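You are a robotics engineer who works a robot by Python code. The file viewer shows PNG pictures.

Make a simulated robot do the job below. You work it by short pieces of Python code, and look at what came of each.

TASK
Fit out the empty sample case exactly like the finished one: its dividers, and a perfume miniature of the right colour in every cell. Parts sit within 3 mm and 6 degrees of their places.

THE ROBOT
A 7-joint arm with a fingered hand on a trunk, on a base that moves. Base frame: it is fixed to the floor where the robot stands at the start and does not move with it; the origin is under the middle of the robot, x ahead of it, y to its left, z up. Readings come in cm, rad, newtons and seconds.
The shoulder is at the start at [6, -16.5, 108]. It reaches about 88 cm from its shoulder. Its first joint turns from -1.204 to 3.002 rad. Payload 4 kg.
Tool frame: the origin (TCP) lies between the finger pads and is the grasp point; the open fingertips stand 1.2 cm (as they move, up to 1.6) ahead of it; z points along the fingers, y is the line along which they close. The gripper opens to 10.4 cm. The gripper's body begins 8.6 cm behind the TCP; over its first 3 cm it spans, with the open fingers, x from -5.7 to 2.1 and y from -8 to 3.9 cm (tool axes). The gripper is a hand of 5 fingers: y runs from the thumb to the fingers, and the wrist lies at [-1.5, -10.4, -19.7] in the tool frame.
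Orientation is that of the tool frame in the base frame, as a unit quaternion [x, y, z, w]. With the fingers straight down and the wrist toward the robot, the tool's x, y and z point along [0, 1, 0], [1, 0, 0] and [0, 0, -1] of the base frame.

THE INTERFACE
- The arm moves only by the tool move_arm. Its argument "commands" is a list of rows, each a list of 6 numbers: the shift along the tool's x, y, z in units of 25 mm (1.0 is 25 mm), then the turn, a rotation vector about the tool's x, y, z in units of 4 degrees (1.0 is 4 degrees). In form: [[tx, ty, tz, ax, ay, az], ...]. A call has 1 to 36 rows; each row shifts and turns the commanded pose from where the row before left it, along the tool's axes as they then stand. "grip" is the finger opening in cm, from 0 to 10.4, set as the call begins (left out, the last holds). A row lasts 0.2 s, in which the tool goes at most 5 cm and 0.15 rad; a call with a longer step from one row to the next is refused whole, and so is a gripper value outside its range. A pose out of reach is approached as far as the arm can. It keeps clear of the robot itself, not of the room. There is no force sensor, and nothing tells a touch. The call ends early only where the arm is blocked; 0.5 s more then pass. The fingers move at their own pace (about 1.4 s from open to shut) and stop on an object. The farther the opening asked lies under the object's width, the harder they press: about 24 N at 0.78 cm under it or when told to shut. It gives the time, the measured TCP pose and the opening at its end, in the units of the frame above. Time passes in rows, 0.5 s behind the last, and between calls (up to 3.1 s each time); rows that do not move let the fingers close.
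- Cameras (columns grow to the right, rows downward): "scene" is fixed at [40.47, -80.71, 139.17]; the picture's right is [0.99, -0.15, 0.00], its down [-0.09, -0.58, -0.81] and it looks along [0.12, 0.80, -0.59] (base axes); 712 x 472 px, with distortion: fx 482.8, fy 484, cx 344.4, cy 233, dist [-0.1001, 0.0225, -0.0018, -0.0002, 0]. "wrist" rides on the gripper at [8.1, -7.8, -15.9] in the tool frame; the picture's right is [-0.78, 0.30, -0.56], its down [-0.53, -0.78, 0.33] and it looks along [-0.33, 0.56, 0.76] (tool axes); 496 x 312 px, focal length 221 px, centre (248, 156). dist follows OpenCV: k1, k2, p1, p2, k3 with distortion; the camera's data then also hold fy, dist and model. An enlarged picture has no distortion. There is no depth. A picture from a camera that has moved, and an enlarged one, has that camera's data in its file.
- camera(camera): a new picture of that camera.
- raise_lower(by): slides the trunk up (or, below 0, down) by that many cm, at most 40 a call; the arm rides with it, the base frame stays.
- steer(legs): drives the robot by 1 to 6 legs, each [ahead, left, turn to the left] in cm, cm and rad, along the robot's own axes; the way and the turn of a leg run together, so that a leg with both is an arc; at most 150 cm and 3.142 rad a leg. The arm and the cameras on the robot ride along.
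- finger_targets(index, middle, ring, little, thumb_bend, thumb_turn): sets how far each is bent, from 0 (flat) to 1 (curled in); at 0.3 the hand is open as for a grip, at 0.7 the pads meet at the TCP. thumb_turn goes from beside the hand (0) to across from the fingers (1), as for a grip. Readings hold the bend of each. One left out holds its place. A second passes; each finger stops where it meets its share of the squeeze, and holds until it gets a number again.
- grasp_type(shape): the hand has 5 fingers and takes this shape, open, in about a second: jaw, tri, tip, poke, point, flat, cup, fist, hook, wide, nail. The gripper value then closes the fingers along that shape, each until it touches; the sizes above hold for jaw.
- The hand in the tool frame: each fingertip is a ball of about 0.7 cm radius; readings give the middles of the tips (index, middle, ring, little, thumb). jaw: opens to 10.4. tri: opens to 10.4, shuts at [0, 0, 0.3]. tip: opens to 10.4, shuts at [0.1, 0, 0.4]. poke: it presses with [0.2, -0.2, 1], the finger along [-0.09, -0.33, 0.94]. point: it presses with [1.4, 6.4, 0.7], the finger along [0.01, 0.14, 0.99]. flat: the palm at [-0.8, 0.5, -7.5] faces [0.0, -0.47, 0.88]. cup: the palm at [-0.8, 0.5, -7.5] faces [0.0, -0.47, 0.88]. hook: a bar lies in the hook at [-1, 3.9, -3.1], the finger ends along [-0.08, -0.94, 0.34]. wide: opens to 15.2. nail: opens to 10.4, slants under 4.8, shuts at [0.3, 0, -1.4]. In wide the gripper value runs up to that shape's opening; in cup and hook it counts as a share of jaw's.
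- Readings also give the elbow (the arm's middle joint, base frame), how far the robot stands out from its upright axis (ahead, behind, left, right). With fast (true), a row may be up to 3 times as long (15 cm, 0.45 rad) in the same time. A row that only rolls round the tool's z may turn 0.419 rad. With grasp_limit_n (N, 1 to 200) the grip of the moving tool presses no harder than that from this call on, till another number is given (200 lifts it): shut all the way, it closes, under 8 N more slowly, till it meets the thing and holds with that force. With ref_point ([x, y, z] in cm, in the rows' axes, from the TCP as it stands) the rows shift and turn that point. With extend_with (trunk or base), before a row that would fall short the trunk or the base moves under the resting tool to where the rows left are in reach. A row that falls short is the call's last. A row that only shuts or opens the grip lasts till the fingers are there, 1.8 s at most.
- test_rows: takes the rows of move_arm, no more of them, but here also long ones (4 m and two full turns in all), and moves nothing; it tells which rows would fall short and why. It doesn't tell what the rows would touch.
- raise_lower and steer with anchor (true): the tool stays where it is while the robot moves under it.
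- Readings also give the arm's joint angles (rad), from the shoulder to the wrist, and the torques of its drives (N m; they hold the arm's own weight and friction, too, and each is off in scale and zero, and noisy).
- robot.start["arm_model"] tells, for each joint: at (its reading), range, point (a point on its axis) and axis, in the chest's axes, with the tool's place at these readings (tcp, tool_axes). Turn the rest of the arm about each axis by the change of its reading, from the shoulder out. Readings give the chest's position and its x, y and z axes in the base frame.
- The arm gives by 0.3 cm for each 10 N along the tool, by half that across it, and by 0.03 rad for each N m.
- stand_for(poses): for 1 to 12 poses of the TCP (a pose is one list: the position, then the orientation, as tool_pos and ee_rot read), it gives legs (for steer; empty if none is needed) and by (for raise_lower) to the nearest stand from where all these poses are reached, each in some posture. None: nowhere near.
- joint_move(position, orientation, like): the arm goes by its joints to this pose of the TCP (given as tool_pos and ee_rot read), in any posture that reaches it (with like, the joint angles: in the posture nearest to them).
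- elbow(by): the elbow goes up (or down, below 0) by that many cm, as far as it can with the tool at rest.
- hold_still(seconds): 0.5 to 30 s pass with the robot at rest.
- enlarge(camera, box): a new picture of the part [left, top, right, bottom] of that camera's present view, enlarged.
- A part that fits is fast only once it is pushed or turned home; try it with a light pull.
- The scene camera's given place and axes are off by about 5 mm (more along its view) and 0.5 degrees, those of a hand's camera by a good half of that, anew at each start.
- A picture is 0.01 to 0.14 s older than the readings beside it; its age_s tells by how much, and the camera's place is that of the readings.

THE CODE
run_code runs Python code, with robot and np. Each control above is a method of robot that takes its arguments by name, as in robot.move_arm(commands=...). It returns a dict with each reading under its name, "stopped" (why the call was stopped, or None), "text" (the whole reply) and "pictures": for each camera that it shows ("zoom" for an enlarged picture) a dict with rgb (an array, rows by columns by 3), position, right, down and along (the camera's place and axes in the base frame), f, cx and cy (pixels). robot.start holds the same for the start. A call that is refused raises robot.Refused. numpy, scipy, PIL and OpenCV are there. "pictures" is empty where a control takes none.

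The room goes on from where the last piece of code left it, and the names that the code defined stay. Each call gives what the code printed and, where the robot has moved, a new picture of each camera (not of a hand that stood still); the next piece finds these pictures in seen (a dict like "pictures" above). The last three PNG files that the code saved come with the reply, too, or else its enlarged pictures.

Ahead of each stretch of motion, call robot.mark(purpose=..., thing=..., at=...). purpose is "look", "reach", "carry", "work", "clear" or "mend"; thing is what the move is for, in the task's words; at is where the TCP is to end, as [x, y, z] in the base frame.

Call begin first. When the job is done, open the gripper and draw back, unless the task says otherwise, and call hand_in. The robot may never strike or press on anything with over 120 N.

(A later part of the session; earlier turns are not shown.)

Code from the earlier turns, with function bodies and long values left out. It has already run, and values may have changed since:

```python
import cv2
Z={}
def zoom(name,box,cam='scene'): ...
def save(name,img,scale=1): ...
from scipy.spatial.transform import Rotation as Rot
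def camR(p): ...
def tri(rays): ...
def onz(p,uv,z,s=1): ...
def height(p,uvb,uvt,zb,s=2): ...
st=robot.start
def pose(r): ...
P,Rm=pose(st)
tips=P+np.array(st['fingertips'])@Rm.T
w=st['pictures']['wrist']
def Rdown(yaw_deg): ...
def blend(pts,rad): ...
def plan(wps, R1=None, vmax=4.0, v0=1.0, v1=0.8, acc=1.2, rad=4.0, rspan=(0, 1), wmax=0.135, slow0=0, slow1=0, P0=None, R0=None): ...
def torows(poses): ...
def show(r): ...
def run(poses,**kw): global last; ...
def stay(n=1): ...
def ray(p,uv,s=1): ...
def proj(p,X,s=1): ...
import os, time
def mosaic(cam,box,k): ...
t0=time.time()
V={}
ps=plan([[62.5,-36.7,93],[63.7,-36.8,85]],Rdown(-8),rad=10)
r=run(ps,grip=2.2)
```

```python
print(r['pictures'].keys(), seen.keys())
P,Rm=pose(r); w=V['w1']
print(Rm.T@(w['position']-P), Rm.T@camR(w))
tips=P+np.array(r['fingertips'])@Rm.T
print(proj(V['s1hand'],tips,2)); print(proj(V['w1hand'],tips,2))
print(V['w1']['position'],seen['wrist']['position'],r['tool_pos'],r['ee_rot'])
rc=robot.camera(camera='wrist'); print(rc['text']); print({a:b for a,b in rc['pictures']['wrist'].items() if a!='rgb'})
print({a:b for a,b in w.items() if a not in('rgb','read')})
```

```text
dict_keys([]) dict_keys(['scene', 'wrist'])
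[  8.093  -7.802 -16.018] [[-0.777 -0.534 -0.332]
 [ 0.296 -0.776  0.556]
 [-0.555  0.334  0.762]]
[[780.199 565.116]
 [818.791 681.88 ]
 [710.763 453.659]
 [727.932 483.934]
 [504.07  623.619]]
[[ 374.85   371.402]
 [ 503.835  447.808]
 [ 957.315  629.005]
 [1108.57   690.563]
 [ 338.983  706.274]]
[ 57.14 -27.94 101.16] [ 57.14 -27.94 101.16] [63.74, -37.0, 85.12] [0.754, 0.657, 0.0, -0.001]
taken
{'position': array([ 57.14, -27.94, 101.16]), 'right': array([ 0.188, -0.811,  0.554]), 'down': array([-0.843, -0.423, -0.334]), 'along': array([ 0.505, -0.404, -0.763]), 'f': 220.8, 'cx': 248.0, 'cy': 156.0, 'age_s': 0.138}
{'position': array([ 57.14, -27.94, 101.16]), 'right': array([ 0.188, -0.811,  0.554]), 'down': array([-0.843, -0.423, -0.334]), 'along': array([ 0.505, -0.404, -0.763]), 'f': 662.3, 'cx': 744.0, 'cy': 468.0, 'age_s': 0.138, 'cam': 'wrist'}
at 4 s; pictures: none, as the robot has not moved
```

```python
from scipy.ndimage import map_coordinates
def rv2m(v): return cv2.Rodrigues(np.asarray(v,float).reshape(3,1))[0]
def Rz(a): c,s=np.cos(a),np.sin(a); return np.array([[c,-s,0],[s,c,0],[0,0,1.]])
def unit(v): return v/np.linalg.norm(v,axis=-1,keepdims=True)
Par={}; Prior={}
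def addpar(n,v,sig): Par[n]=np.array(v,float); Prior[n]=(np.array(v,float),np.ones(len(v))*np.array(sig,float))
addpar('scene',[0]*6,[.5,.5,.7,.009,.009,.009]); addpar('mount',[0]*6,[.3,.3,.4,.005,.005,.005])
def camdeps(v): return ['scene'] if v['cam']=='scene' else ['mount',v['pp']]
def campose(v,P=None):
    P=Par if P is None else P
    if '_R' not in v: v['_R']=camR(v)
    R0=v['_R']; p0=np.array(v['position'],float)
    d=P['scene'] if v['cam']=='scene' else P['mount']
    p=p0+R0@d[:3]; Rr=R0@rv2m(d[3:])
    if v['cam']!='scene':
        e=P[v['pp']]; p=p+e[:3]; Rr=rv2m(e[3:])@Rr
    return p,Rr
def pj(v,X,cp=None):
    p,Rr=campose(v) if cp is None else cp
    c=(np.atleast_2d(X)-p)@Rr
    return np.stack([c[:,0]/c[:,2]*v['f']+v['cx'],c[:,1]/c[:,2]*v['f']+v['cy']],1)
def vray(v,uv,s=1):
    p,Rr=campose(v); d=Rr@np.array([(uv[0]/s-v['cx'])/v['f'],(uv[1]/s-v['cy'])/v['f'],1]); return p,d/np.linalg.norm(d)
def vonz(v,uv,z,s=1):
    o,d=vray(v,uv,s); return o+d*(z-o[2])/d[2]
def regw(v,name):
    v['pp']=name
    if name not in Par: addpar(name,[0]*6,[.07,.07,.07,.003,.003,.003])
regw(V['w0'],'pw0');regw(V['w0hand'],'pw0');regw(V['w1'],'pw1');regw(V['w1hand'],'pw1')
# box edges in unit coordinates
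def boxedges(m):
    U=[];T=[];F1=[];F2=[]
    for ax in range(3):
        a,b=(ax+1)%3,(ax+2)%3
        for sa in(-1,1):
            for sb in(-1,1):
                for t in np.linspace(-.85,.85,m[ax]):
                    u=np.zeros(3);u[ax]=t;u[a]=sa;u[b]=sb;U.append(u);T.append(np.eye(3)[ax]);F1.append(sa*np.eye(3)[a]);F2.append(sb*np.eye(3)[b])
    return map(np.array,(U,T,F1,F2))
BU,BT,BF1,BF2=boxedges([8,8,10])
CA=np.linspace(0,2*np.pi,32,endpoint=False); CR=np.stack([np.cos(CA),np.sin(CA),0*CA],1); CT=np.stack([-np.sin(CA),np.cos(CA),0*CA],1)
addpar('bdim',[1.33,4.1,0.68,5.95,0.15],[.2,.5,.2,.5,.05])  # half width, body height, cap radius, total height, edge radius
addpar('ztray',[76.7],[1])
class Bottle:
    def __init__(s,name,free=False): s.name=name; s.free=free; s.deps=[name,'bdim']+([] if free else ['ztray'])
    def pose(s,P):
        q=P[s.name]
        if s.free: return q[:3],rv2m([q[4],q[5],0])@Rz(q[3])
        return np.array([q[0],q[1],P['ztray'][0]]),Rz(q[2])
    def contour(s,P,cam):
        t,Rr=s.pose(P); a,h,rc,H,r=P['bdim']; c=(cam-t)@Rr
        X=BU*np.array([a-r,a-r,h/2-r])+[0,0,h/2]; n=unit(np.cross(BT,X-c)); n*=np.sign(((BF1+BF2)*n).sum(1)+1e-12)[:,None]
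        ok=((n*BF1).sum(1)>0.02)&((n*BF2).sum(1)>0.02); X=X+r*n
        re=0.12; X2=CR*(rc-re)+[0,0,H-re]; n2=unit(np.cross(CT,X2-c)); n2*=np.sign((n2*(CR+[0,0,1])).sum(1)+1e-12)[:,None]
        ok2=((n2*CR).sum(1)>0)&(n2[:,2]>0); X2=X2+re*n2
        zz=np.tile(np.linspace(h+0.5,H-0.25,5),2); X3=np.stack([0*zz,0*zz,zz],1); T3=np.tile([0,0,1.],(10,1)); sg=np.repeat([1,-1],5)[:,None]
        n3=unit(np.cross(T3,X3-c))*sg; dd=np.hypot(c[0],c[1]); k=min(rc/dd,0.99); n3=n3*np.sqrt(1-k*k)+k*np.array([c[0],c[1],0])/dd; X3=X3+rc*n3
        X=np.r_[X,X2,X3];T=np.r_[BT,CT,T3];n=np.r_[n,n2,n3]
        return X@Rr.T+t,T@Rr.T,n@Rr.T,np.r_[ok,ok2,np.ones(10,bool)]
    def solids(s,P):
        t,Rr=s.pose(P); a,h,rc,H,r=P['bdim']
        return [('box',t+Rr[:,2]*h/2,Rr,np.array([a,a,h/2])-0.08),('cap',t+Rr[:,2]*(h+.3),t+Rr[:,2]*(H-rc*.75),rc*0.93)]
def hidden(X,cam,solids,grow=0.0):
    hid=np.zeros(len(X),bool); D=cam-X; L=np.linalg.norm(D,axis=1); Dn=D/L[:,None]
    for sd in solids:
        if sd[0]=='box':
            o=(X-sd[1])@sd[2]; d=Dn@sd[2]; d=np.where(np.abs(d)<1e-9,1e-9,d); hs=sd[3]+grow
            t1=(-hs-o)/d;t2=(hs-o)/d; tn=np.minimum(t1,t2).max(1); tf=np.maximum(t1,t2).min(1)
            hid|=(tf>tn)&(tf>0.02+2.5*grow)&(tn<L)
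        else:
            A,B,rr=sd[1:]; n=max(2,int(np.linalg.norm(B-A)/rr*2)+1)
            for q in np.linspace(A,B,n):
                w=q-X; tt=(w*Dn).sum(1); hid|=(tt>0)&(tt<L)&((w*w).sum(1)-tt*tt<(rr+grow)**2)
    return hid
def sample(v,uv,ch=None):
    if '_f' not in v: v['_f']=cv2.GaussianBlur(v['rgb'].astype(np.float32),(0,0),0.6)
    sh=uv.shape[:-1]; m=(uv.reshape(-1,1,2)-0.5).astype(np.float32)
    out=np.stack([map_coordinates(v['_f'][...,k],[m[:,0,1],m[:,0,0]],order=1,mode='nearest') for k in range(3)],-1)
    return out.reshape(*sh,3)
def measure(v,obj,occ,rng_cm,thr=3.0,feat=None):
    cp=campose(v); X,T,N,ok=obj.contour(Par,cp[0])
    dep=(X-cp[0])@cp[1][:,2]; ok=ok&(dep>3)
    uv=pj(v,X,cp); H,W=v['rgb'].shape[:2]
    ok&=(uv[:,0]>14)&(uv[:,0]<W-14)&(uv[:,1]>14)&(uv[:,1]<H-14)
    if ok.sum()==0: return None
    ok&=~hidden(X,cp[0],obj.solids(Par))
    others=[sd for o in occ if o is not obj for sd in o.solids(Par)]+v.get('solids',[])
    ok&=~hidden(X,cp[0],others,getattr(obj,'grow',0.12))
    idx=np.where(ok)[0]
    if 'mask' in v and len(idx): idx=idx[v['mask'][uv[idx,1].astype(int),uv[idx,0].astype(int)]==0]
    if len(idx)<3: return None
    uv=uv[idx]; t=unit(pj(v,X[idx]+0.01*T[idx],cp)-uv); n=np.stack([-t[:,1],t[:,0]],1)
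    n*=np.sign(((pj(v,X[idx]+0.01*N[idx],cp)-uv)*n).sum(1)+1e-12)[:,None]
    rng=max(2.5,rng_cm*v['f']/np.median(dep[idx])); ss=np.arange(-rng-1,rng+1.01,0.5)
    g=uv[:,None,None,:]+ss[None,:,None,None]*n[:,None,None,:]+np.array([-2,-1,0,1,2.])[None,None,:,None]*t[:,None,None,:]
    I=sample(v,g).mean(2)
    feat=feat or getattr(obj,'feat',None)
    if feat is None: G=np.linalg.norm(I[:,2:]-I[:,:-2],axis=2)
    else: G=feat(I)
    s2=ss[1:-1]; Gw=G*np.exp(-0.5*(s2/(rng*1.0))**2)
    k=Gw.argmax(1); ar=np.arange(len(k))
    for _ in range(3):
        k=np.clip(k,1,len(s2)-2); k=k+(G[ar,k+1]>G[ar,k]).astype(int)-(G[ar,k-1]>G[ar,k]).astype(int)
    good=(k>0)&(k<len(s2)-1); k=np.clip(k,1,len(s2)-2)
    a,b,c=G[ar,k-1],G[ar,k],G[ar,k+1]; off=s2[k]+0.5*np.clip(0.5*(a-c)/(a-2*b+c-1e-9),-1,1); good&=b>thr
    if good.sum()<3: return None
    return dict(v=v,obj=obj,idx=idx[good],uv=(uv+off[:,None]*n)[good],n=n[good],w=np.clip(b[good]/(4*thr),0.3,1),deps=obj.deps+camdeps(v))
def gres(g,P):
    if 'fun' in g: return g['fun'](P)
    cp=campose(g['v'],P); X=g['obj'].contour(P,cp[0])[0][g['idx']]
    return ((pj(g['v'],X,cp)-g['uv'])*g['n']).sum(1)
def solve(groups,free,its=3,c=1.0,sig=1.0):
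    off={};n=0
    for k in free: off[k]=n;n+=len(Par[k])
    for it in range(its):
        A=np.zeros((n,n));b=np.zeros(n)
        for k in free:
            m,s=Prior[k]; i=np.arange(len(m))+off[k]; A[i,i]+=1/s**2; b[i]+=(m-Par[k])/s**2
        for g in groups:
            r0=gres(g,Par); cols=[];J=[]
            for k in dict.fromkeys(g['deps']):
                if k not in off: continue
                for j in range(len(Par[k])):
                    Par[k][j]+=1e-5; J.append((gres(g,Par)-r0)/1e-5); Par[k][j]-=1e-5; cols.append(off[k]+j)
            if not cols: continue
            J=np.array(J).T; w=g['w']/(1+(r0/g.get('c',c))**2)/sig**2
            A[np.ix_(cols,cols)]+=J.T@(J*w[:,None]); b[cols]-=J.T@(w*r0)
        d=np.linalg.solve(A,b)
        for k in free: Par[k]+=d[off[k]:off[k]+len(Par[k])]
    C=np.sqrt(np.diag(np.linalg.inv(A)))
    return {k:C[off[k]:off[k]+len(Par[k])] for k in free}
def overlay(v,groups,name,s=1,crop=None):
    im=cv2.resize(v['rgb'],None,fx=s,fy=s,interpolation=cv2.INTER_CUBIC) if s!=1 else v['rgb'].copy()
    for g in groups:
        if g.get('v') is not v or 'fun' in g: continue
        cp=campose(v); X=g['obj'].contour(Par,cp[0])[0][g['idx']]; uv=pj(v,X,cp); rr=gres(g,Par)
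        for q,e in zip(uv,rr): cv2.circle(im,(int((q[0]*s-.5)*8),int((q[1]*s-.5)*8)),12,(0,255,255) if abs(e)<1.2 else (255,0,0),-1,cv2.LINE_AA,3)
    if crop is not None: im=im[int(crop[1]*s):int(crop[3]*s),int(crop[0]*s):int(crop[2]*s)]
    save(name,im)
def chroma(I):
    C=I-I.mean(2,keepdims=True); d=C[:,2:]-C[:,:-2]; l=(I[:,2:]-I[:,:-2]).mean(2)
    return np.sqrt((d*d).sum(2)+0.3*l*l)
Bottle.feat=staticmethod(chroma)
capsS={'B1':(220,572),'Y2':(501,568),'Y3':(670,575),'G1':(760,675),'Y1':(214,689),'O2':(470,713),'G2':(632,771),'P1':(205,777),'B2':(305,890),'O1':(152,934),'O3':(488,922),'P2':(661,914),'B3':(823,895),'G3':(132,1503),'P3':(631,1499)}
BOT={}
for k,uv in capsS.items():
    q=vonz(V['s0'],uv,82.65); addpar(k,[q[0],q[1],0],[1,1,10]); BOT[k]=Bottle(k)
for k,o in BOT.items():
    best=[]
    for yaw in range(-45,45,3):
        Par[k][2]=np.radians(yaw); cp=campose(V['s0']); X,T,N,ok=o.contour(Par,cp[0]); X,N=X[:len(BU)][ok[:len(BU)]],N[:len(BU)][ok[:len(BU)]]
        a=sample(V['s0'],pj(V['s0'],X-0.12*N)); b=sample(V['s0'],pj(V['s0'],X+0.12*N))
        d=(a-a.mean(1,keepdims=True))-(b-b.mean(1,keepdims=True)); best.append((np.linalg.norm(d,axis=1).mean(),yaw))
    Par[k][2]=np.radians(max(best)[1]); print(k,Par[k][:2],max(best))
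occ=list(BOT.values())
for rng in [.3,.2,.12]:
    G=[g for o in BOT.values() for g in [measure(V['s0'],o,occ,rng)] if g]
    solve(G,list(BOT)+['bdim'],c=rng*10)
print(Par['bdim'],np.median(np.abs(np.concatenate([gres(g,Par) for g in G]))))
overlay(V['s0'],G,'a',1.5,[50,540,900,1130])
```

```text
B1 [54.472 -7.144] (np.float32(33.84009), 15)
Y2 [63.766 -8.356] (np.float32(48.633022), -39)
Y3 [69.215 -9.59 ] (np.float32(45.21491), -12)
G1 [ 70.447 -15.096] (np.float32(18.245495), 39)
Y1 [ 53.216 -13.139] (np.float32(46.491436), 15)
O2 [ 60.899 -15.516] (np.float32(57.593945), -18)
G2 [ 65.09  -18.936] (np.float32(17.619917), -33)
P1 [ 52.22  -17.227] (np.float32(28.645414), -6)
B2 [ 54.233 -22.532] (np.float32(26.312975), -21)
O1 [ 49.585 -23.634] (np.float32(46.34839), -30)
O3 [ 59.129 -24.619] (np.float32(45.7348), 24)
P2 [ 64.102 -25.058] (np.float32(27.1096), -42)
B3 [ 68.953 -25.016] (np.float32(31.295382), 18)
G3 [ 46.24  -41.904] (np.float32(20.506948), -24)
P3 [ 57.64  -43.558] (np.float32(29.042227), -9)
[1.362 3.964 0.689 5.915 0.225] 0.2544289558255884
at 4 s; pictures: a.png
```

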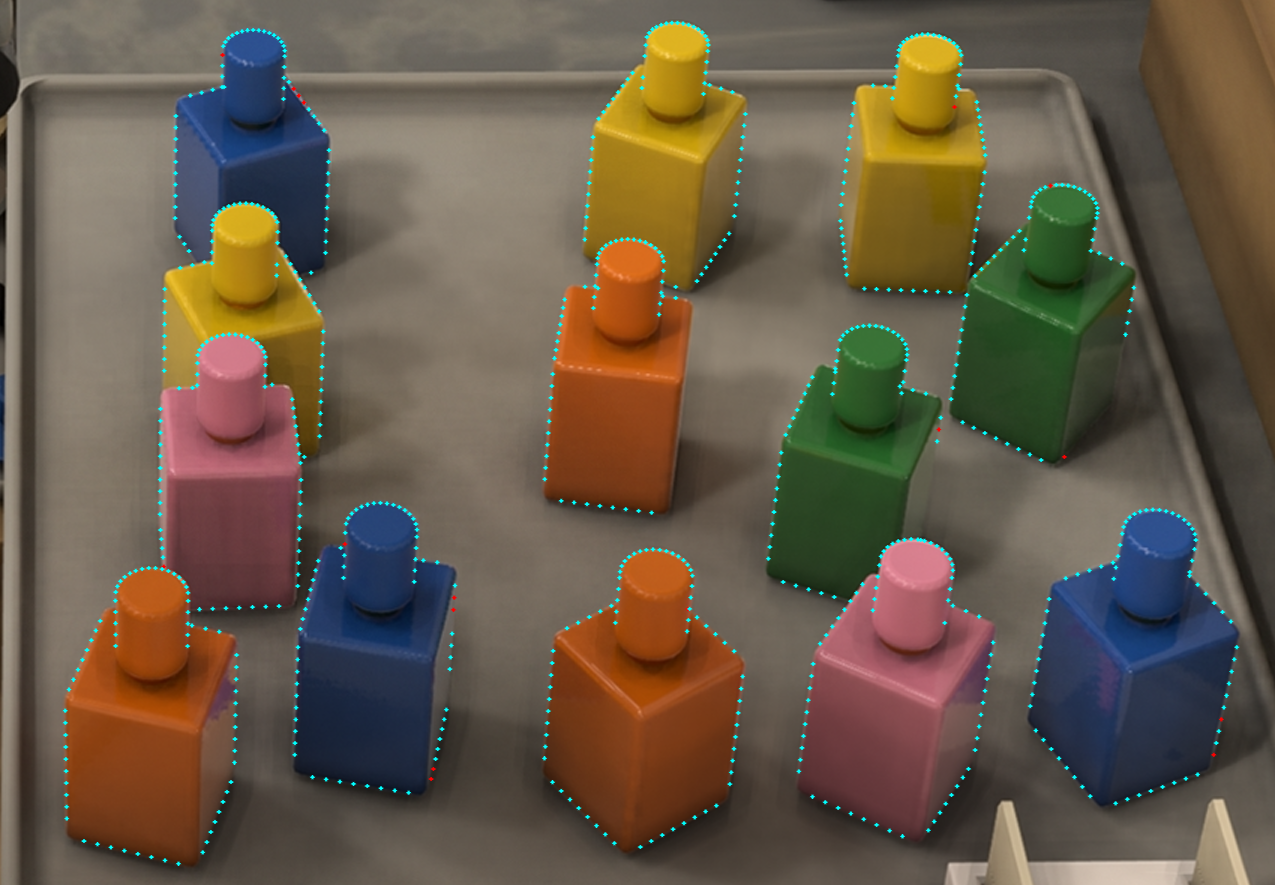

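```python
capsW0={'B1':(312,245),'Y2':(537,136),'Y3':(656,94),'G1':(798,180),'Y1':(477,393),'O2':(678,312),'G2':(815,310),'P1':(579,487),'B2':(756,543),'O1':(716,651),'O3':(872,491),'P2':(938,423),'B3':(985,353),'G3':(1117,990),'P3':(1238,778)}
capsW1={'B3':(558/1.5,409/1.5),'P2':(429/1.5,619/1.5),'O3':(202/1.5,889/1.5),'P3':(1233/1.5,1268/1.5)}
def capgroup(v,k,uv):
    def fun(P):
        t,Rr=BOT[k].pose(P); return (pj(v,t+[0,0,P['bdim'][3]],campose(v,P))[0]-uv)
    return dict(fun=fun,w=np.ones(2)*0.5,deps=BOT[k].deps+camdeps(v),c=50)
G0=[capgroup(V['w0'],k,uv) for k,uv in capsW0.items()]+[capgroup(V['w1'],k,uv) for k,uv in capsW1.items()]
free=list(BOT)+['bdim','ztray','scene','mount','pw0','pw1']
solve(G+G0,free,its=4)
print([np.round(gres(g,Par),1) for g in G0])
V['w1']['mask']=np.zeros(V['w1']['rgb'].shape[:2],np.uint8)
for rng in [.25,.15,.1]:
    G=[g for vn in ['s0','w0','w1'] for o in BOT.values() for g in [measure(V[vn],o,occ,rng)] if g]
    sd=solve(G,free,c=max(0.7,rng*6),its=2)
for k in ['bdim','ztray','scene','mount','pw0','pw1','B3']: print(k,np.round(Par[k],4).tolist(),np.round(sd[k],4).tolist())
for vn in ['s0','w0','w1']: print(np.median(np.abs(np.concatenate([gres(g,Par) for g in G if g['v'] is V[vn]]))))
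overlay(V['w0'],G,'a',1); overlay(V['w1'],G,'b',1.3)
```

```text
[array([-0.2,  0.5]), array([-0.6, -0.8]), array([-0.8,  1. ]), array([0.4, 0. ]), array([-0.7, -1.9]), array([-0. , -1.4]), array([1.6, 0.5]), array([0.4, 0.4]), array([1.3, 0.1]), array([-0.6,  1.4]), array([-0. ,  0.4]), array([ 0.3, -0.3]), array([-0.1,  1.8]), array([-0.4, -1.7]), array([-0.1,  0.1]), array([-0.1,  0.1]), array([-0.5, -0.8]), array([0.6, 0.5]), array([0. , 0.3])]
bdim [1.3661, 3.9496, 0.6924, 5.9133, 0.2044] [0.0049, 0.0162, 0.0027, 0.0189, 0.0127]
ztray [76.7123] [0.3018]
scene [-0.0782, 0.0741, -0.2069, 0.001, 0.0007, -0.0085] [0.2225, 0.2579, 0.2717, 0.0005, 0.0024, 0.0017]
mount [0.1215, 0.2009, 0.007, -0.0038, -0.0033, -0.0008] [0.2177, 0.1945, 0.2618, 0.0024, 0.0022, 0.0027]
pw0 [0.0231, 0.005, 0.0117, 0.0007, 0.0019, -0.0006] [0.0633, 0.0619, 0.0582, 0.002, 0.002, 0.002]
pw1 [-0.0315, -0.0118, -0.0118, -0.0003, -0.0001, 0.0004] [0.0626, 0.0614, 0.0583, 0.002, 0.002, 0.002]
B3 [69.1956, -24.7901, 0.269] [0.1972, 0.1968, 0.0066]
0.2220579200011677
0.22771485009845513
0.25261651319902234
at 4 s; pictures: a.png, b.png
```

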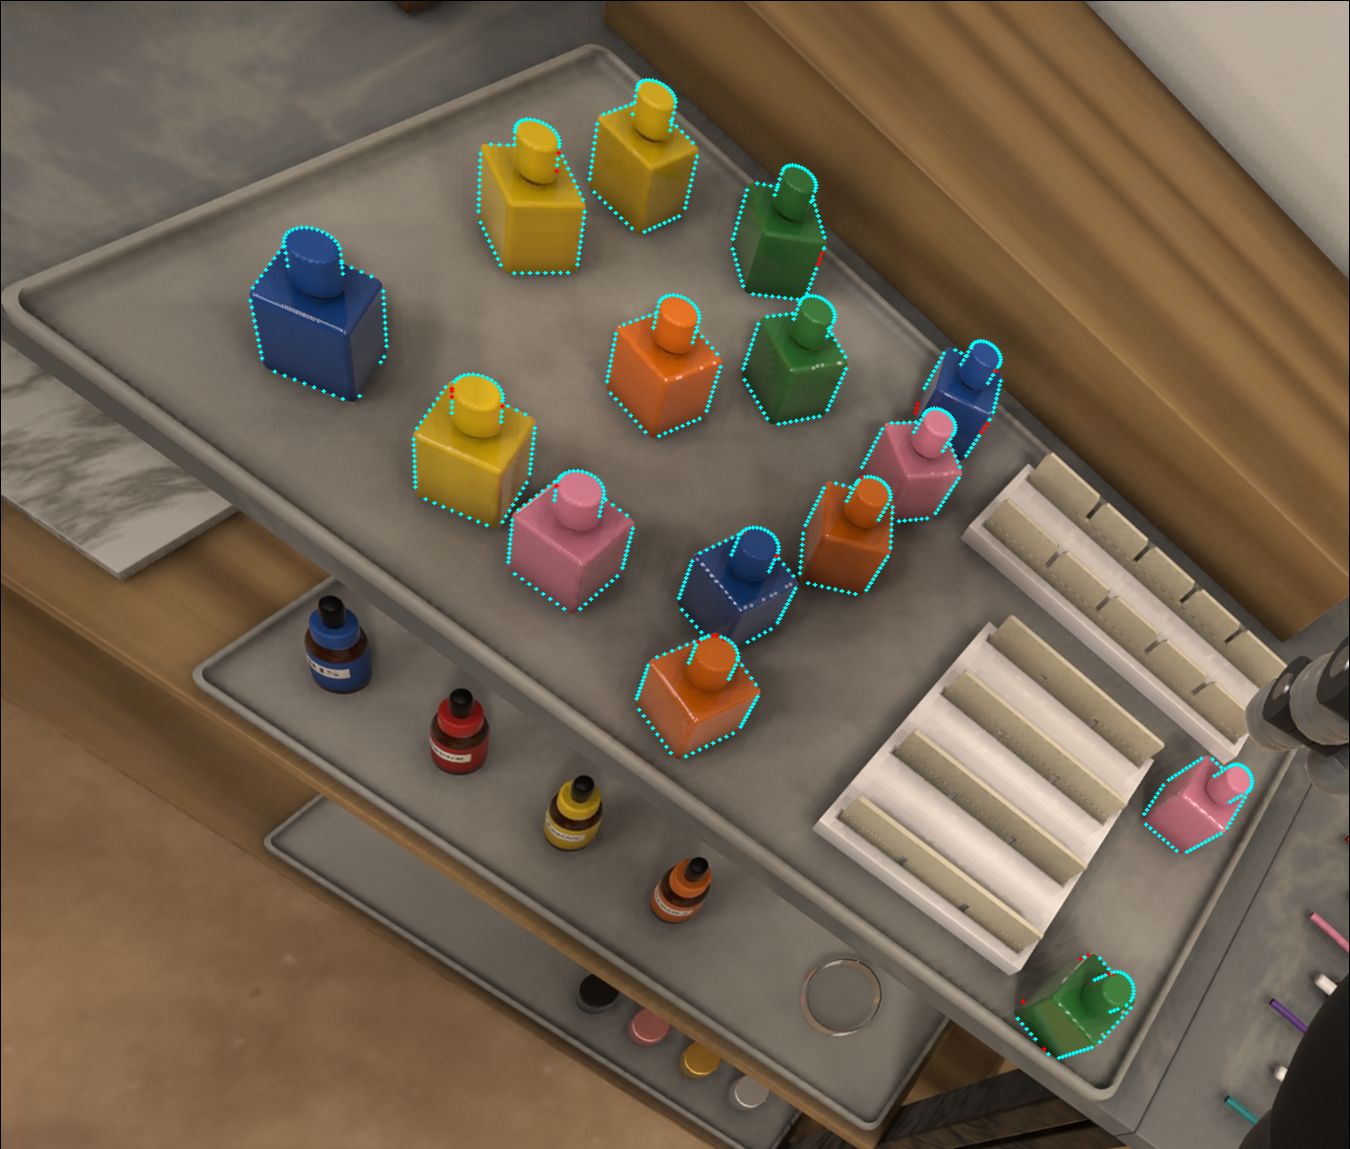

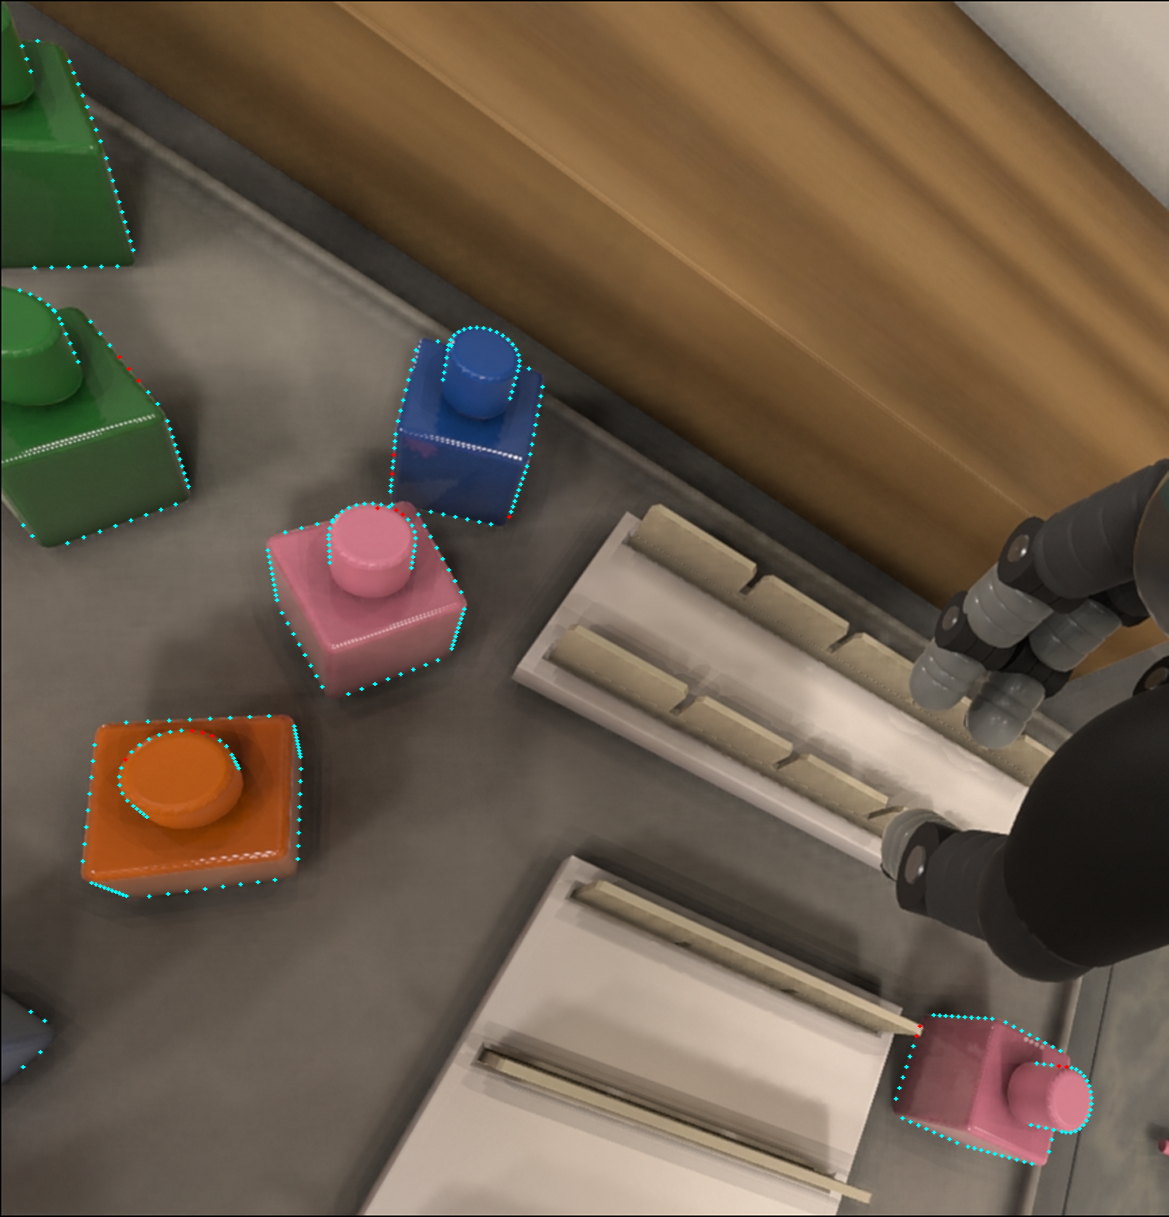

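```python
MOBS=[]
def mobs(v,r):
    P,Rm=pose(r); MOBS.append((Rm.T@(v['position']-P),Rm.T@camR(v)))
mobs(V['w0'],st); mobs(V['w1'],r)
def Mnom(): return np.array([8.1,-7.8,-15.9]),Rot.from_matrix([m[1] for m in MOBS]).mean().as_matrix()
MN=Mnom()
def handpose(v,P=None):
    P=Par if P is None else P
    if '_R' not in v: v['_R']=camR(v)
    e=P[v['pp']]; Rc=rv2m(e[3:])@v['_R']; Rh=Rc@MN[1].T
    return np.array(v['position'])+e[:3]-Rh@MN[0],Rh
addpar('rtip',[.68,.75],[.1,.1])
class Tip:
    def __init__(s,wv,loc,k,dirs): s.wv=wv;s.loc=np.array(loc);s.k=k;s.deps=['rtip',wv['pp']];s.dirs=dirs
    def contour(s,P,cam):
        p,Rh=handpose(s.wv,P); c=p+Rh@s.loc; d=unit(c-cam); a=unit(np.cross(d,Rh[:,2])); b=np.cross(d,a)
        N=CR[:,:1]*a+CR[:,1:2]*b; T=CT[:,:1]*a+CT[:,1:2]*b
        Nl=N@Rh; ok=Nl@unit(np.array(s.dirs[0],float))>s.dirs[1]
        return c+P['rtip'][s.k]*N,T,N,ok
    def solids(s,P): return []
ft0,ft1=st['fingertips'],r['fingertips']
TIPS=[(V['w1hand'],Tip(V['w1'],ft1[0],0,([0,-.5,1],0.05))),(V['w1hand'],Tip(V['w1'],ft1[1],0,([0,-.5,1],0.05))),
(V['w0hand'],Tip(V['w0'],ft0[0],0,([0,-.2,1],0.1))),
(V['s1hand'],Tip(V['w1'],ft1[4],1,([0,.9,1],0.45))),(V['s0hand'],Tip(V['w0'],ft0[4],1,([0,.5,1],0.3))),(V['s1hand'],Tip(V['w1'],ft1[1],0,([0,-1,.3],0.6))),(V['s0hand'],Tip(V['w0'],ft0[2],0,([0,-.5,1],0.5)))]
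for rng in [.25,.12,.08]:
    GT=[g for v,o in TIPS for g in [measure(v,o,[],rng,thr=1.5)] if g]
    for g in GT: g['w']=g['w']*0.2; g['c']=rng*25
    sd=solve(G+GT,free+['rtip'],c=0.7,its=2)
for k in ['rtip','bdim','ztray','scene','mount','pw0','pw1','B3']: print(k,np.round(Par[k],4).tolist(),np.round(sd[k],4).tolist())
for g in GT: print(np.round(gres(g,Par),1))
overlay(V['w1hand'],GT,'a',2); overlay(V['s1hand'],GT,'b',1.5);overlay(V['s0hand'],GT,'c',1.2)
```

```text
rtip [0.6663, 0.7889] [0.0172, 0.0254]
bdim [1.3695, 3.9599, 0.6942, 5.928, 0.2055] [0.004, 0.0141, 0.0023, 0.0147, 0.0127]
ztray [76.6925] [0.0729]
scene [0.0956, -0.05, -0.3077, 0.0006, 0.0001, -0.0092] [0.1429, 0.0682, 0.1496, 0.0005, 0.0021, 0.0015]
mount [0.1206, 0.0231, 0.0115, -0.0025, -0.0037, -0.0024] [0.0471, 0.0436, 0.0553, 0.002, 0.0021, 0.0023]
pw0 [-0.0093, -0.0305, 0.0256, 0.0011, 0.0019, -0.0015] [0.057, 0.0593, 0.0542, 0.002, 0.0019, 0.0019]
pw1 [-0.0153, 0.015, -0.0282, -0.0003, -0.0002, -0.0007] [0.0565, 0.059, 0.0546, 0.002, 0.0019, 0.0019]
B3 [69.398, -24.6732, 0.2707] [0.0758, 0.0783, 0.0064]
[-1.5 -0.4  0.6  1.5  1.1  1.4  2.   1.8 -0.3  2.7  3.4  3.6  3.7  3.2 -0.2]
[ 0.7  2.  -0.6 -0.1 -0.9 -1.2 -1.1 -2.4 -2.8 -2.5 -2.4 -2.1 -3. ]
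[-2.  -0.3 -0.4 -0.2  0.1  0.4 -0.1  0.6  0.9  0.5  0.2  0.8  1.2]
[-0.7  0.2  0.1  0.4  1.5  2.1  0.5  3.1  2.9  1.9]
[-3.1 -1.2 -0.4  0.  -0.2 -0.5 -0.2 -0.3 -0.6 -0.5 -0.  -0.5]
[-0.5  1.2  0.4 -0.7 -1.5 -2.4]
[-0.1  0.  -0.1 -0.   0.1 -0.2 -0.7 -0.   0.5]
at 4 s; pictures: a.png, b.png, c.png
```

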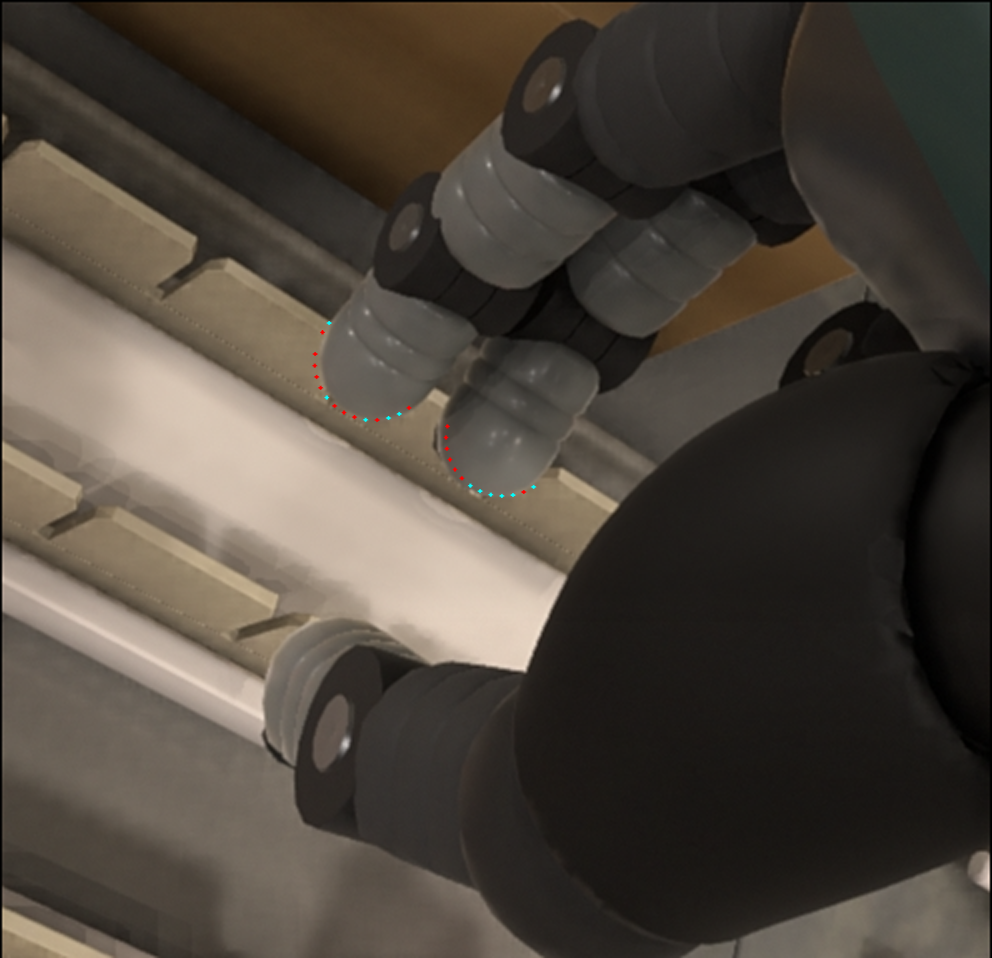

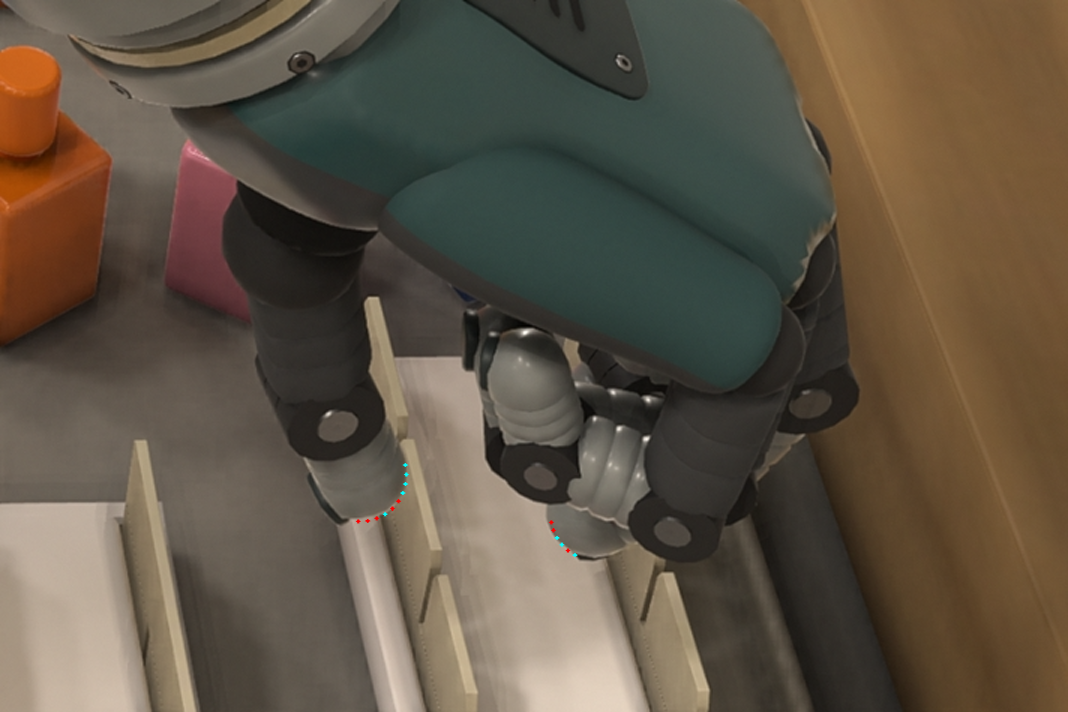

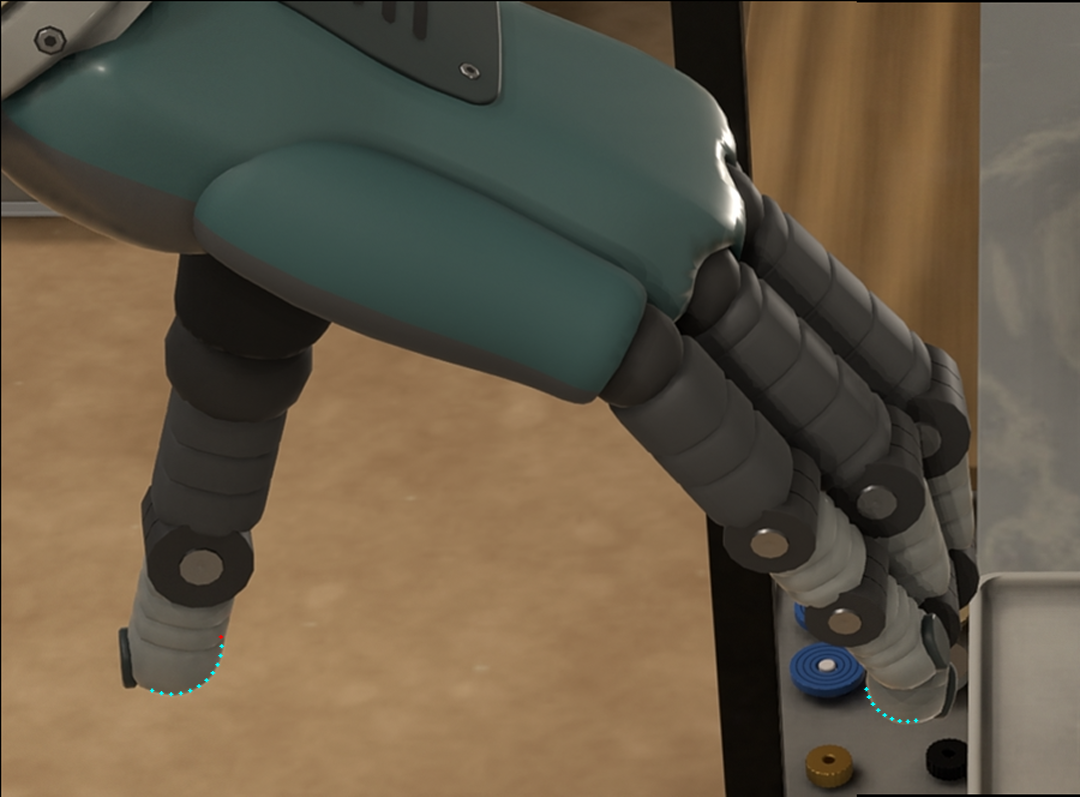

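```python
addpar('ldim',[7.9,3.4,0.1,3.09,0.16,0.17,1.7],[.2,.3,.03,.1,.05,.08,.3]) # half len,height,half thick,pitch,slot half,chamfer,slot depth
addpar('sdim',[4.37,3.4,0.1,3.09,0.16,0.17,1.7],[.2,.3,.03,.1,.05,.08,.3])
class Div:
    grow=0.06
    def __init__(s,name,long): s.name=name;s.long=long;s.dn='ldim' if long else 'sdim';s.deps=[name,s.dn]
    def pose(s,P): q=P[s.name]; return q[:3],Rz(q[3])@rv2m([q[4],q[5],0])
    def segs(s,P):
        L,h,t,p,w,ch,d=P[s.dn]; S=[]
        if s.long:
            ys=[-L]+[p*k for k in(-1.5,-.5,.5,1.5)]+[L]
            for i in range(5):
                a=ys[i]+(w+ch if i>0 else 0.1);b=ys[i+1]-(w+ch if i<4 else 0.1); S.append(((a,0),(b,0),(0,1),6))
            for y in ys[1:5]:
                S.append(((y-w,-ch-.1),(y-w,-d),(1,0),4)); S.append(((y+w,-ch-.1),(y+w,-d),(-1,0),4))
            S.append(((-L+.3,-h),(L-.3,-h),(0,-1),30))
        else:
            S.append(((-L,0),(L,0),(0,1),24)); ys=[-L,-p/2,p/2,L]
            for i in range(3):
                a=ys[i]+(w+ch if i>0 else .3);b=ys[i+1]-(w+ch if i<2 else .3); S.append(((a,-h),(b,-h),(0,-1),6))
            for y in ys[1:3]:
                S.append(((y-w,-h+ch+.1),(y-w,-h+d),(1,0),4)); S.append(((y+w,-h+ch+.1),(y+w,-h+d),(-1,0),4))
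        S.append(((-L,-.2),(-L,-h+.4),(-1,0),9));S.append(((L,-.2),(L,-h+.4),(1,0),9))
        return S
    def contour(s,P,cam):
        t,Rr=s.pose(P); c=(cam-t)@Rr; th=P[s.dn][2]; X=[];T=[];M=[]
        for a,b,m,n in s.segs(P):
            u=((np.arange(n)+.5)/n)[:,None]; a=np.array([0,*a]);b=np.array([0,*b]); X.append(a+(b-a)*u); T.append(np.tile(unit(b-a),(n,1))); M.append(np.tile([0,*m],(n,1)))
        X,T,M=map(np.concatenate,(X,T,M)); n=len(X); E=np.r_[np.tile([1.,0,0],(n,1)),np.tile([-1.,0,0],(n,1))]
        X=np.r_[X,X]+E*th;T=np.r_[T,T];M=np.r_[M,M]; D=c-X
        ok=((D*M).sum(1)>0)!=((D*E).sum(1)>0)
        N=unit(np.cross(T,D)); N*=np.sign((N*(M+E)).sum(1)+1e-12)[:,None]
        return X@Rr.T+t,T@Rr.T,N@Rr.T,ok
    def solids(s,P):
        t,Rr=s.pose(P); L,h,th,p,w,ch,d=P[s.dn]; out=[]; e=0.01
        def bx(y0,y1,z0,z1): out.append(('box',t+Rr@np.array([0,(y0+y1)/2,(z0+z1)/2]),Rr,np.array([th-e,(y1-y0)/2-e,(z1-z0)/2-e])))
        ys=[-L-w]+[p*k for k in((-1.5,-.5,.5,1.5) if s.long else (-.5,.5))]+[L+w]
        for i in range(len(ys)-1): bx(ys[i]+w,ys[i+1]-w,-h,0)
        bx(-L,L,-h,-d) if s.long else bx(-L,L,-h+d,0)
        return out
class Solid:
    def __init__(s,sol): s.sol=sol
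    def solids(s,P): return s.sol
DIV={}
for nm,key,a,b in [('L1','long',(473,56),(641,752)),('L2','long',(668,55),(872,747)),('S1','sh',(241,104),(257,648)),('S2','sh',(507,102),(551,645)),('S3','sh',(773,100),(844,641)),('S4','sh',(1039,97),(1136,638))]:
    v=dict(Z[key],cam='scene'); A,B=vonz(v,a,80.38,2),vonz(v,b,80.38,2); d=A-B
    addpar(nm,[*((A+B)/2),np.arctan2(d[1],d[0])-np.pi/2,0,0],[.5,.5,.5,.05,.02,.03]); DIV[nm]=Div(nm,nm[0]=='L')
ya=Par['L1'][3]
racks=[Solid([('box',np.r_[(Par['L1'][:2]+Par['L2'][:2])/2,77.3],Rz(ya),np.array([2.7,8.45,0.6]))]),Solid([('box',np.r_[(Par['S1'][:2]+Par['S4'][:2])/2,77.3],Rz(ya),np.array([6.2,5,0.6]))])]
def handsolids(wv,ft):
    p,Rh=handpose(wv); W=lambda q:p+Rh@np.array(q,float); ft=np.array(ft); out=[]
    for i,kx in [(0,1.0),(1,-1.0)]:
        a=ft[i]
        if a[2]<-2.5: continue
        m=np.array([a[0],a[1]*0.6+3.0,-3.3]); out+=[('cap',W(a),W(m),0.85),('cap',W(m),W([kx,3.3,-8]),1.1)]
    a=ft[4]; m=np.array([0.1,a[1]*0.75-1.3,-2.3]); out+=[('cap',W(a),W(m),1.0),('cap',W(m),W([0.3,-3.2,-6]),1.15),('cap',W([0.3,-3.2,-6]),W([0.3,-3,-9]),1.8)]
    out+=[('cap',W([-1,2.5,-8]),W([-1.5,-7,-16]),3.0),('cap',W([-3.5,2,-7]),W([-3.5,-5,-14]),2.5),('cap',W([-3.2,0,-5]),W([-3.2,3.5,-3.3]),1.8)]
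    return out
V['w0']['solids']=handsolids(V['w0'],ft0); V['w1']['solids']=handsolids(V['w1'],ft1)
occ=list(BOT.values())+list(DIV.values())+racks
for rng in [.15,.1,.06,.05]:
    GD=[g for vn in ['s0','w0','w1'] for o in DIV.values() for g in [measure(V[vn],o,occ,rng,thr=2)] if g]
    sd=solve(GD,list(DIV)+['ldim','sdim'],c=max(.7,rng*10),its=2)
for k in list(DIV)+['ldim','sdim']: print(k,np.round(Par[k],3).tolist(),np.round(sd[k],3).tolist())
overlay(V['s0'],GD,'a',1.5,[100,1050,1060,1700]); overlay(V['w1'],GD,'b',2.5,[380,370,900,936]);overlay(V['w0'],GD,'c',2.5,[800,430,1350,980])
```

```text
L1 [64.187, -36.832, 80.372, -0.127, 0.003, 0.003] [0.009, 0.008, 0.023, 0.001, 0.003, 0.009]
L2 [68.176, -37.333, 80.279, -0.127, 0.003, 0.035] [0.01, 0.008, 0.02, 0.001, 0.003, 0.01]
S1 [48.415, -34.714, 80.269, -0.13, -0.001, -0.013] [0.007, 0.021, 0.023, 0.001, 0.008, 0.007]
S2 [52.063, -35.243, 80.239, -0.127, 0.003, 0.004] [0.008, 0.022, 0.024, 0.002, 0.007, 0.007]
S3 [55.725, -35.732, 80.201, -0.127, 0.003, 0.014] [0.005, 0.022, 0.032, 0.001, 0.008, 0.004]
S4 [59.389, -36.132, 80.26, -0.126, 0.003, 0.01] [0.007, 0.016, 0.02, 0.001, 0.005, 0.007]
ldim [7.919, 3.409, 0.091, 3.089, 0.029, 0.169, 1.69] [0.02, 0.3, 0.006, 0.005, 0.007, 0.08, 0.3]
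sdim [4.457, 3.403, 0.097, 3.087, 0.098, 0.17, 1.694] [0.011, 0.3, 0.004, 0.027, 0.014, 0.08, 0.3]
at 4 s; pictures: a.png, b.png, c.png
```

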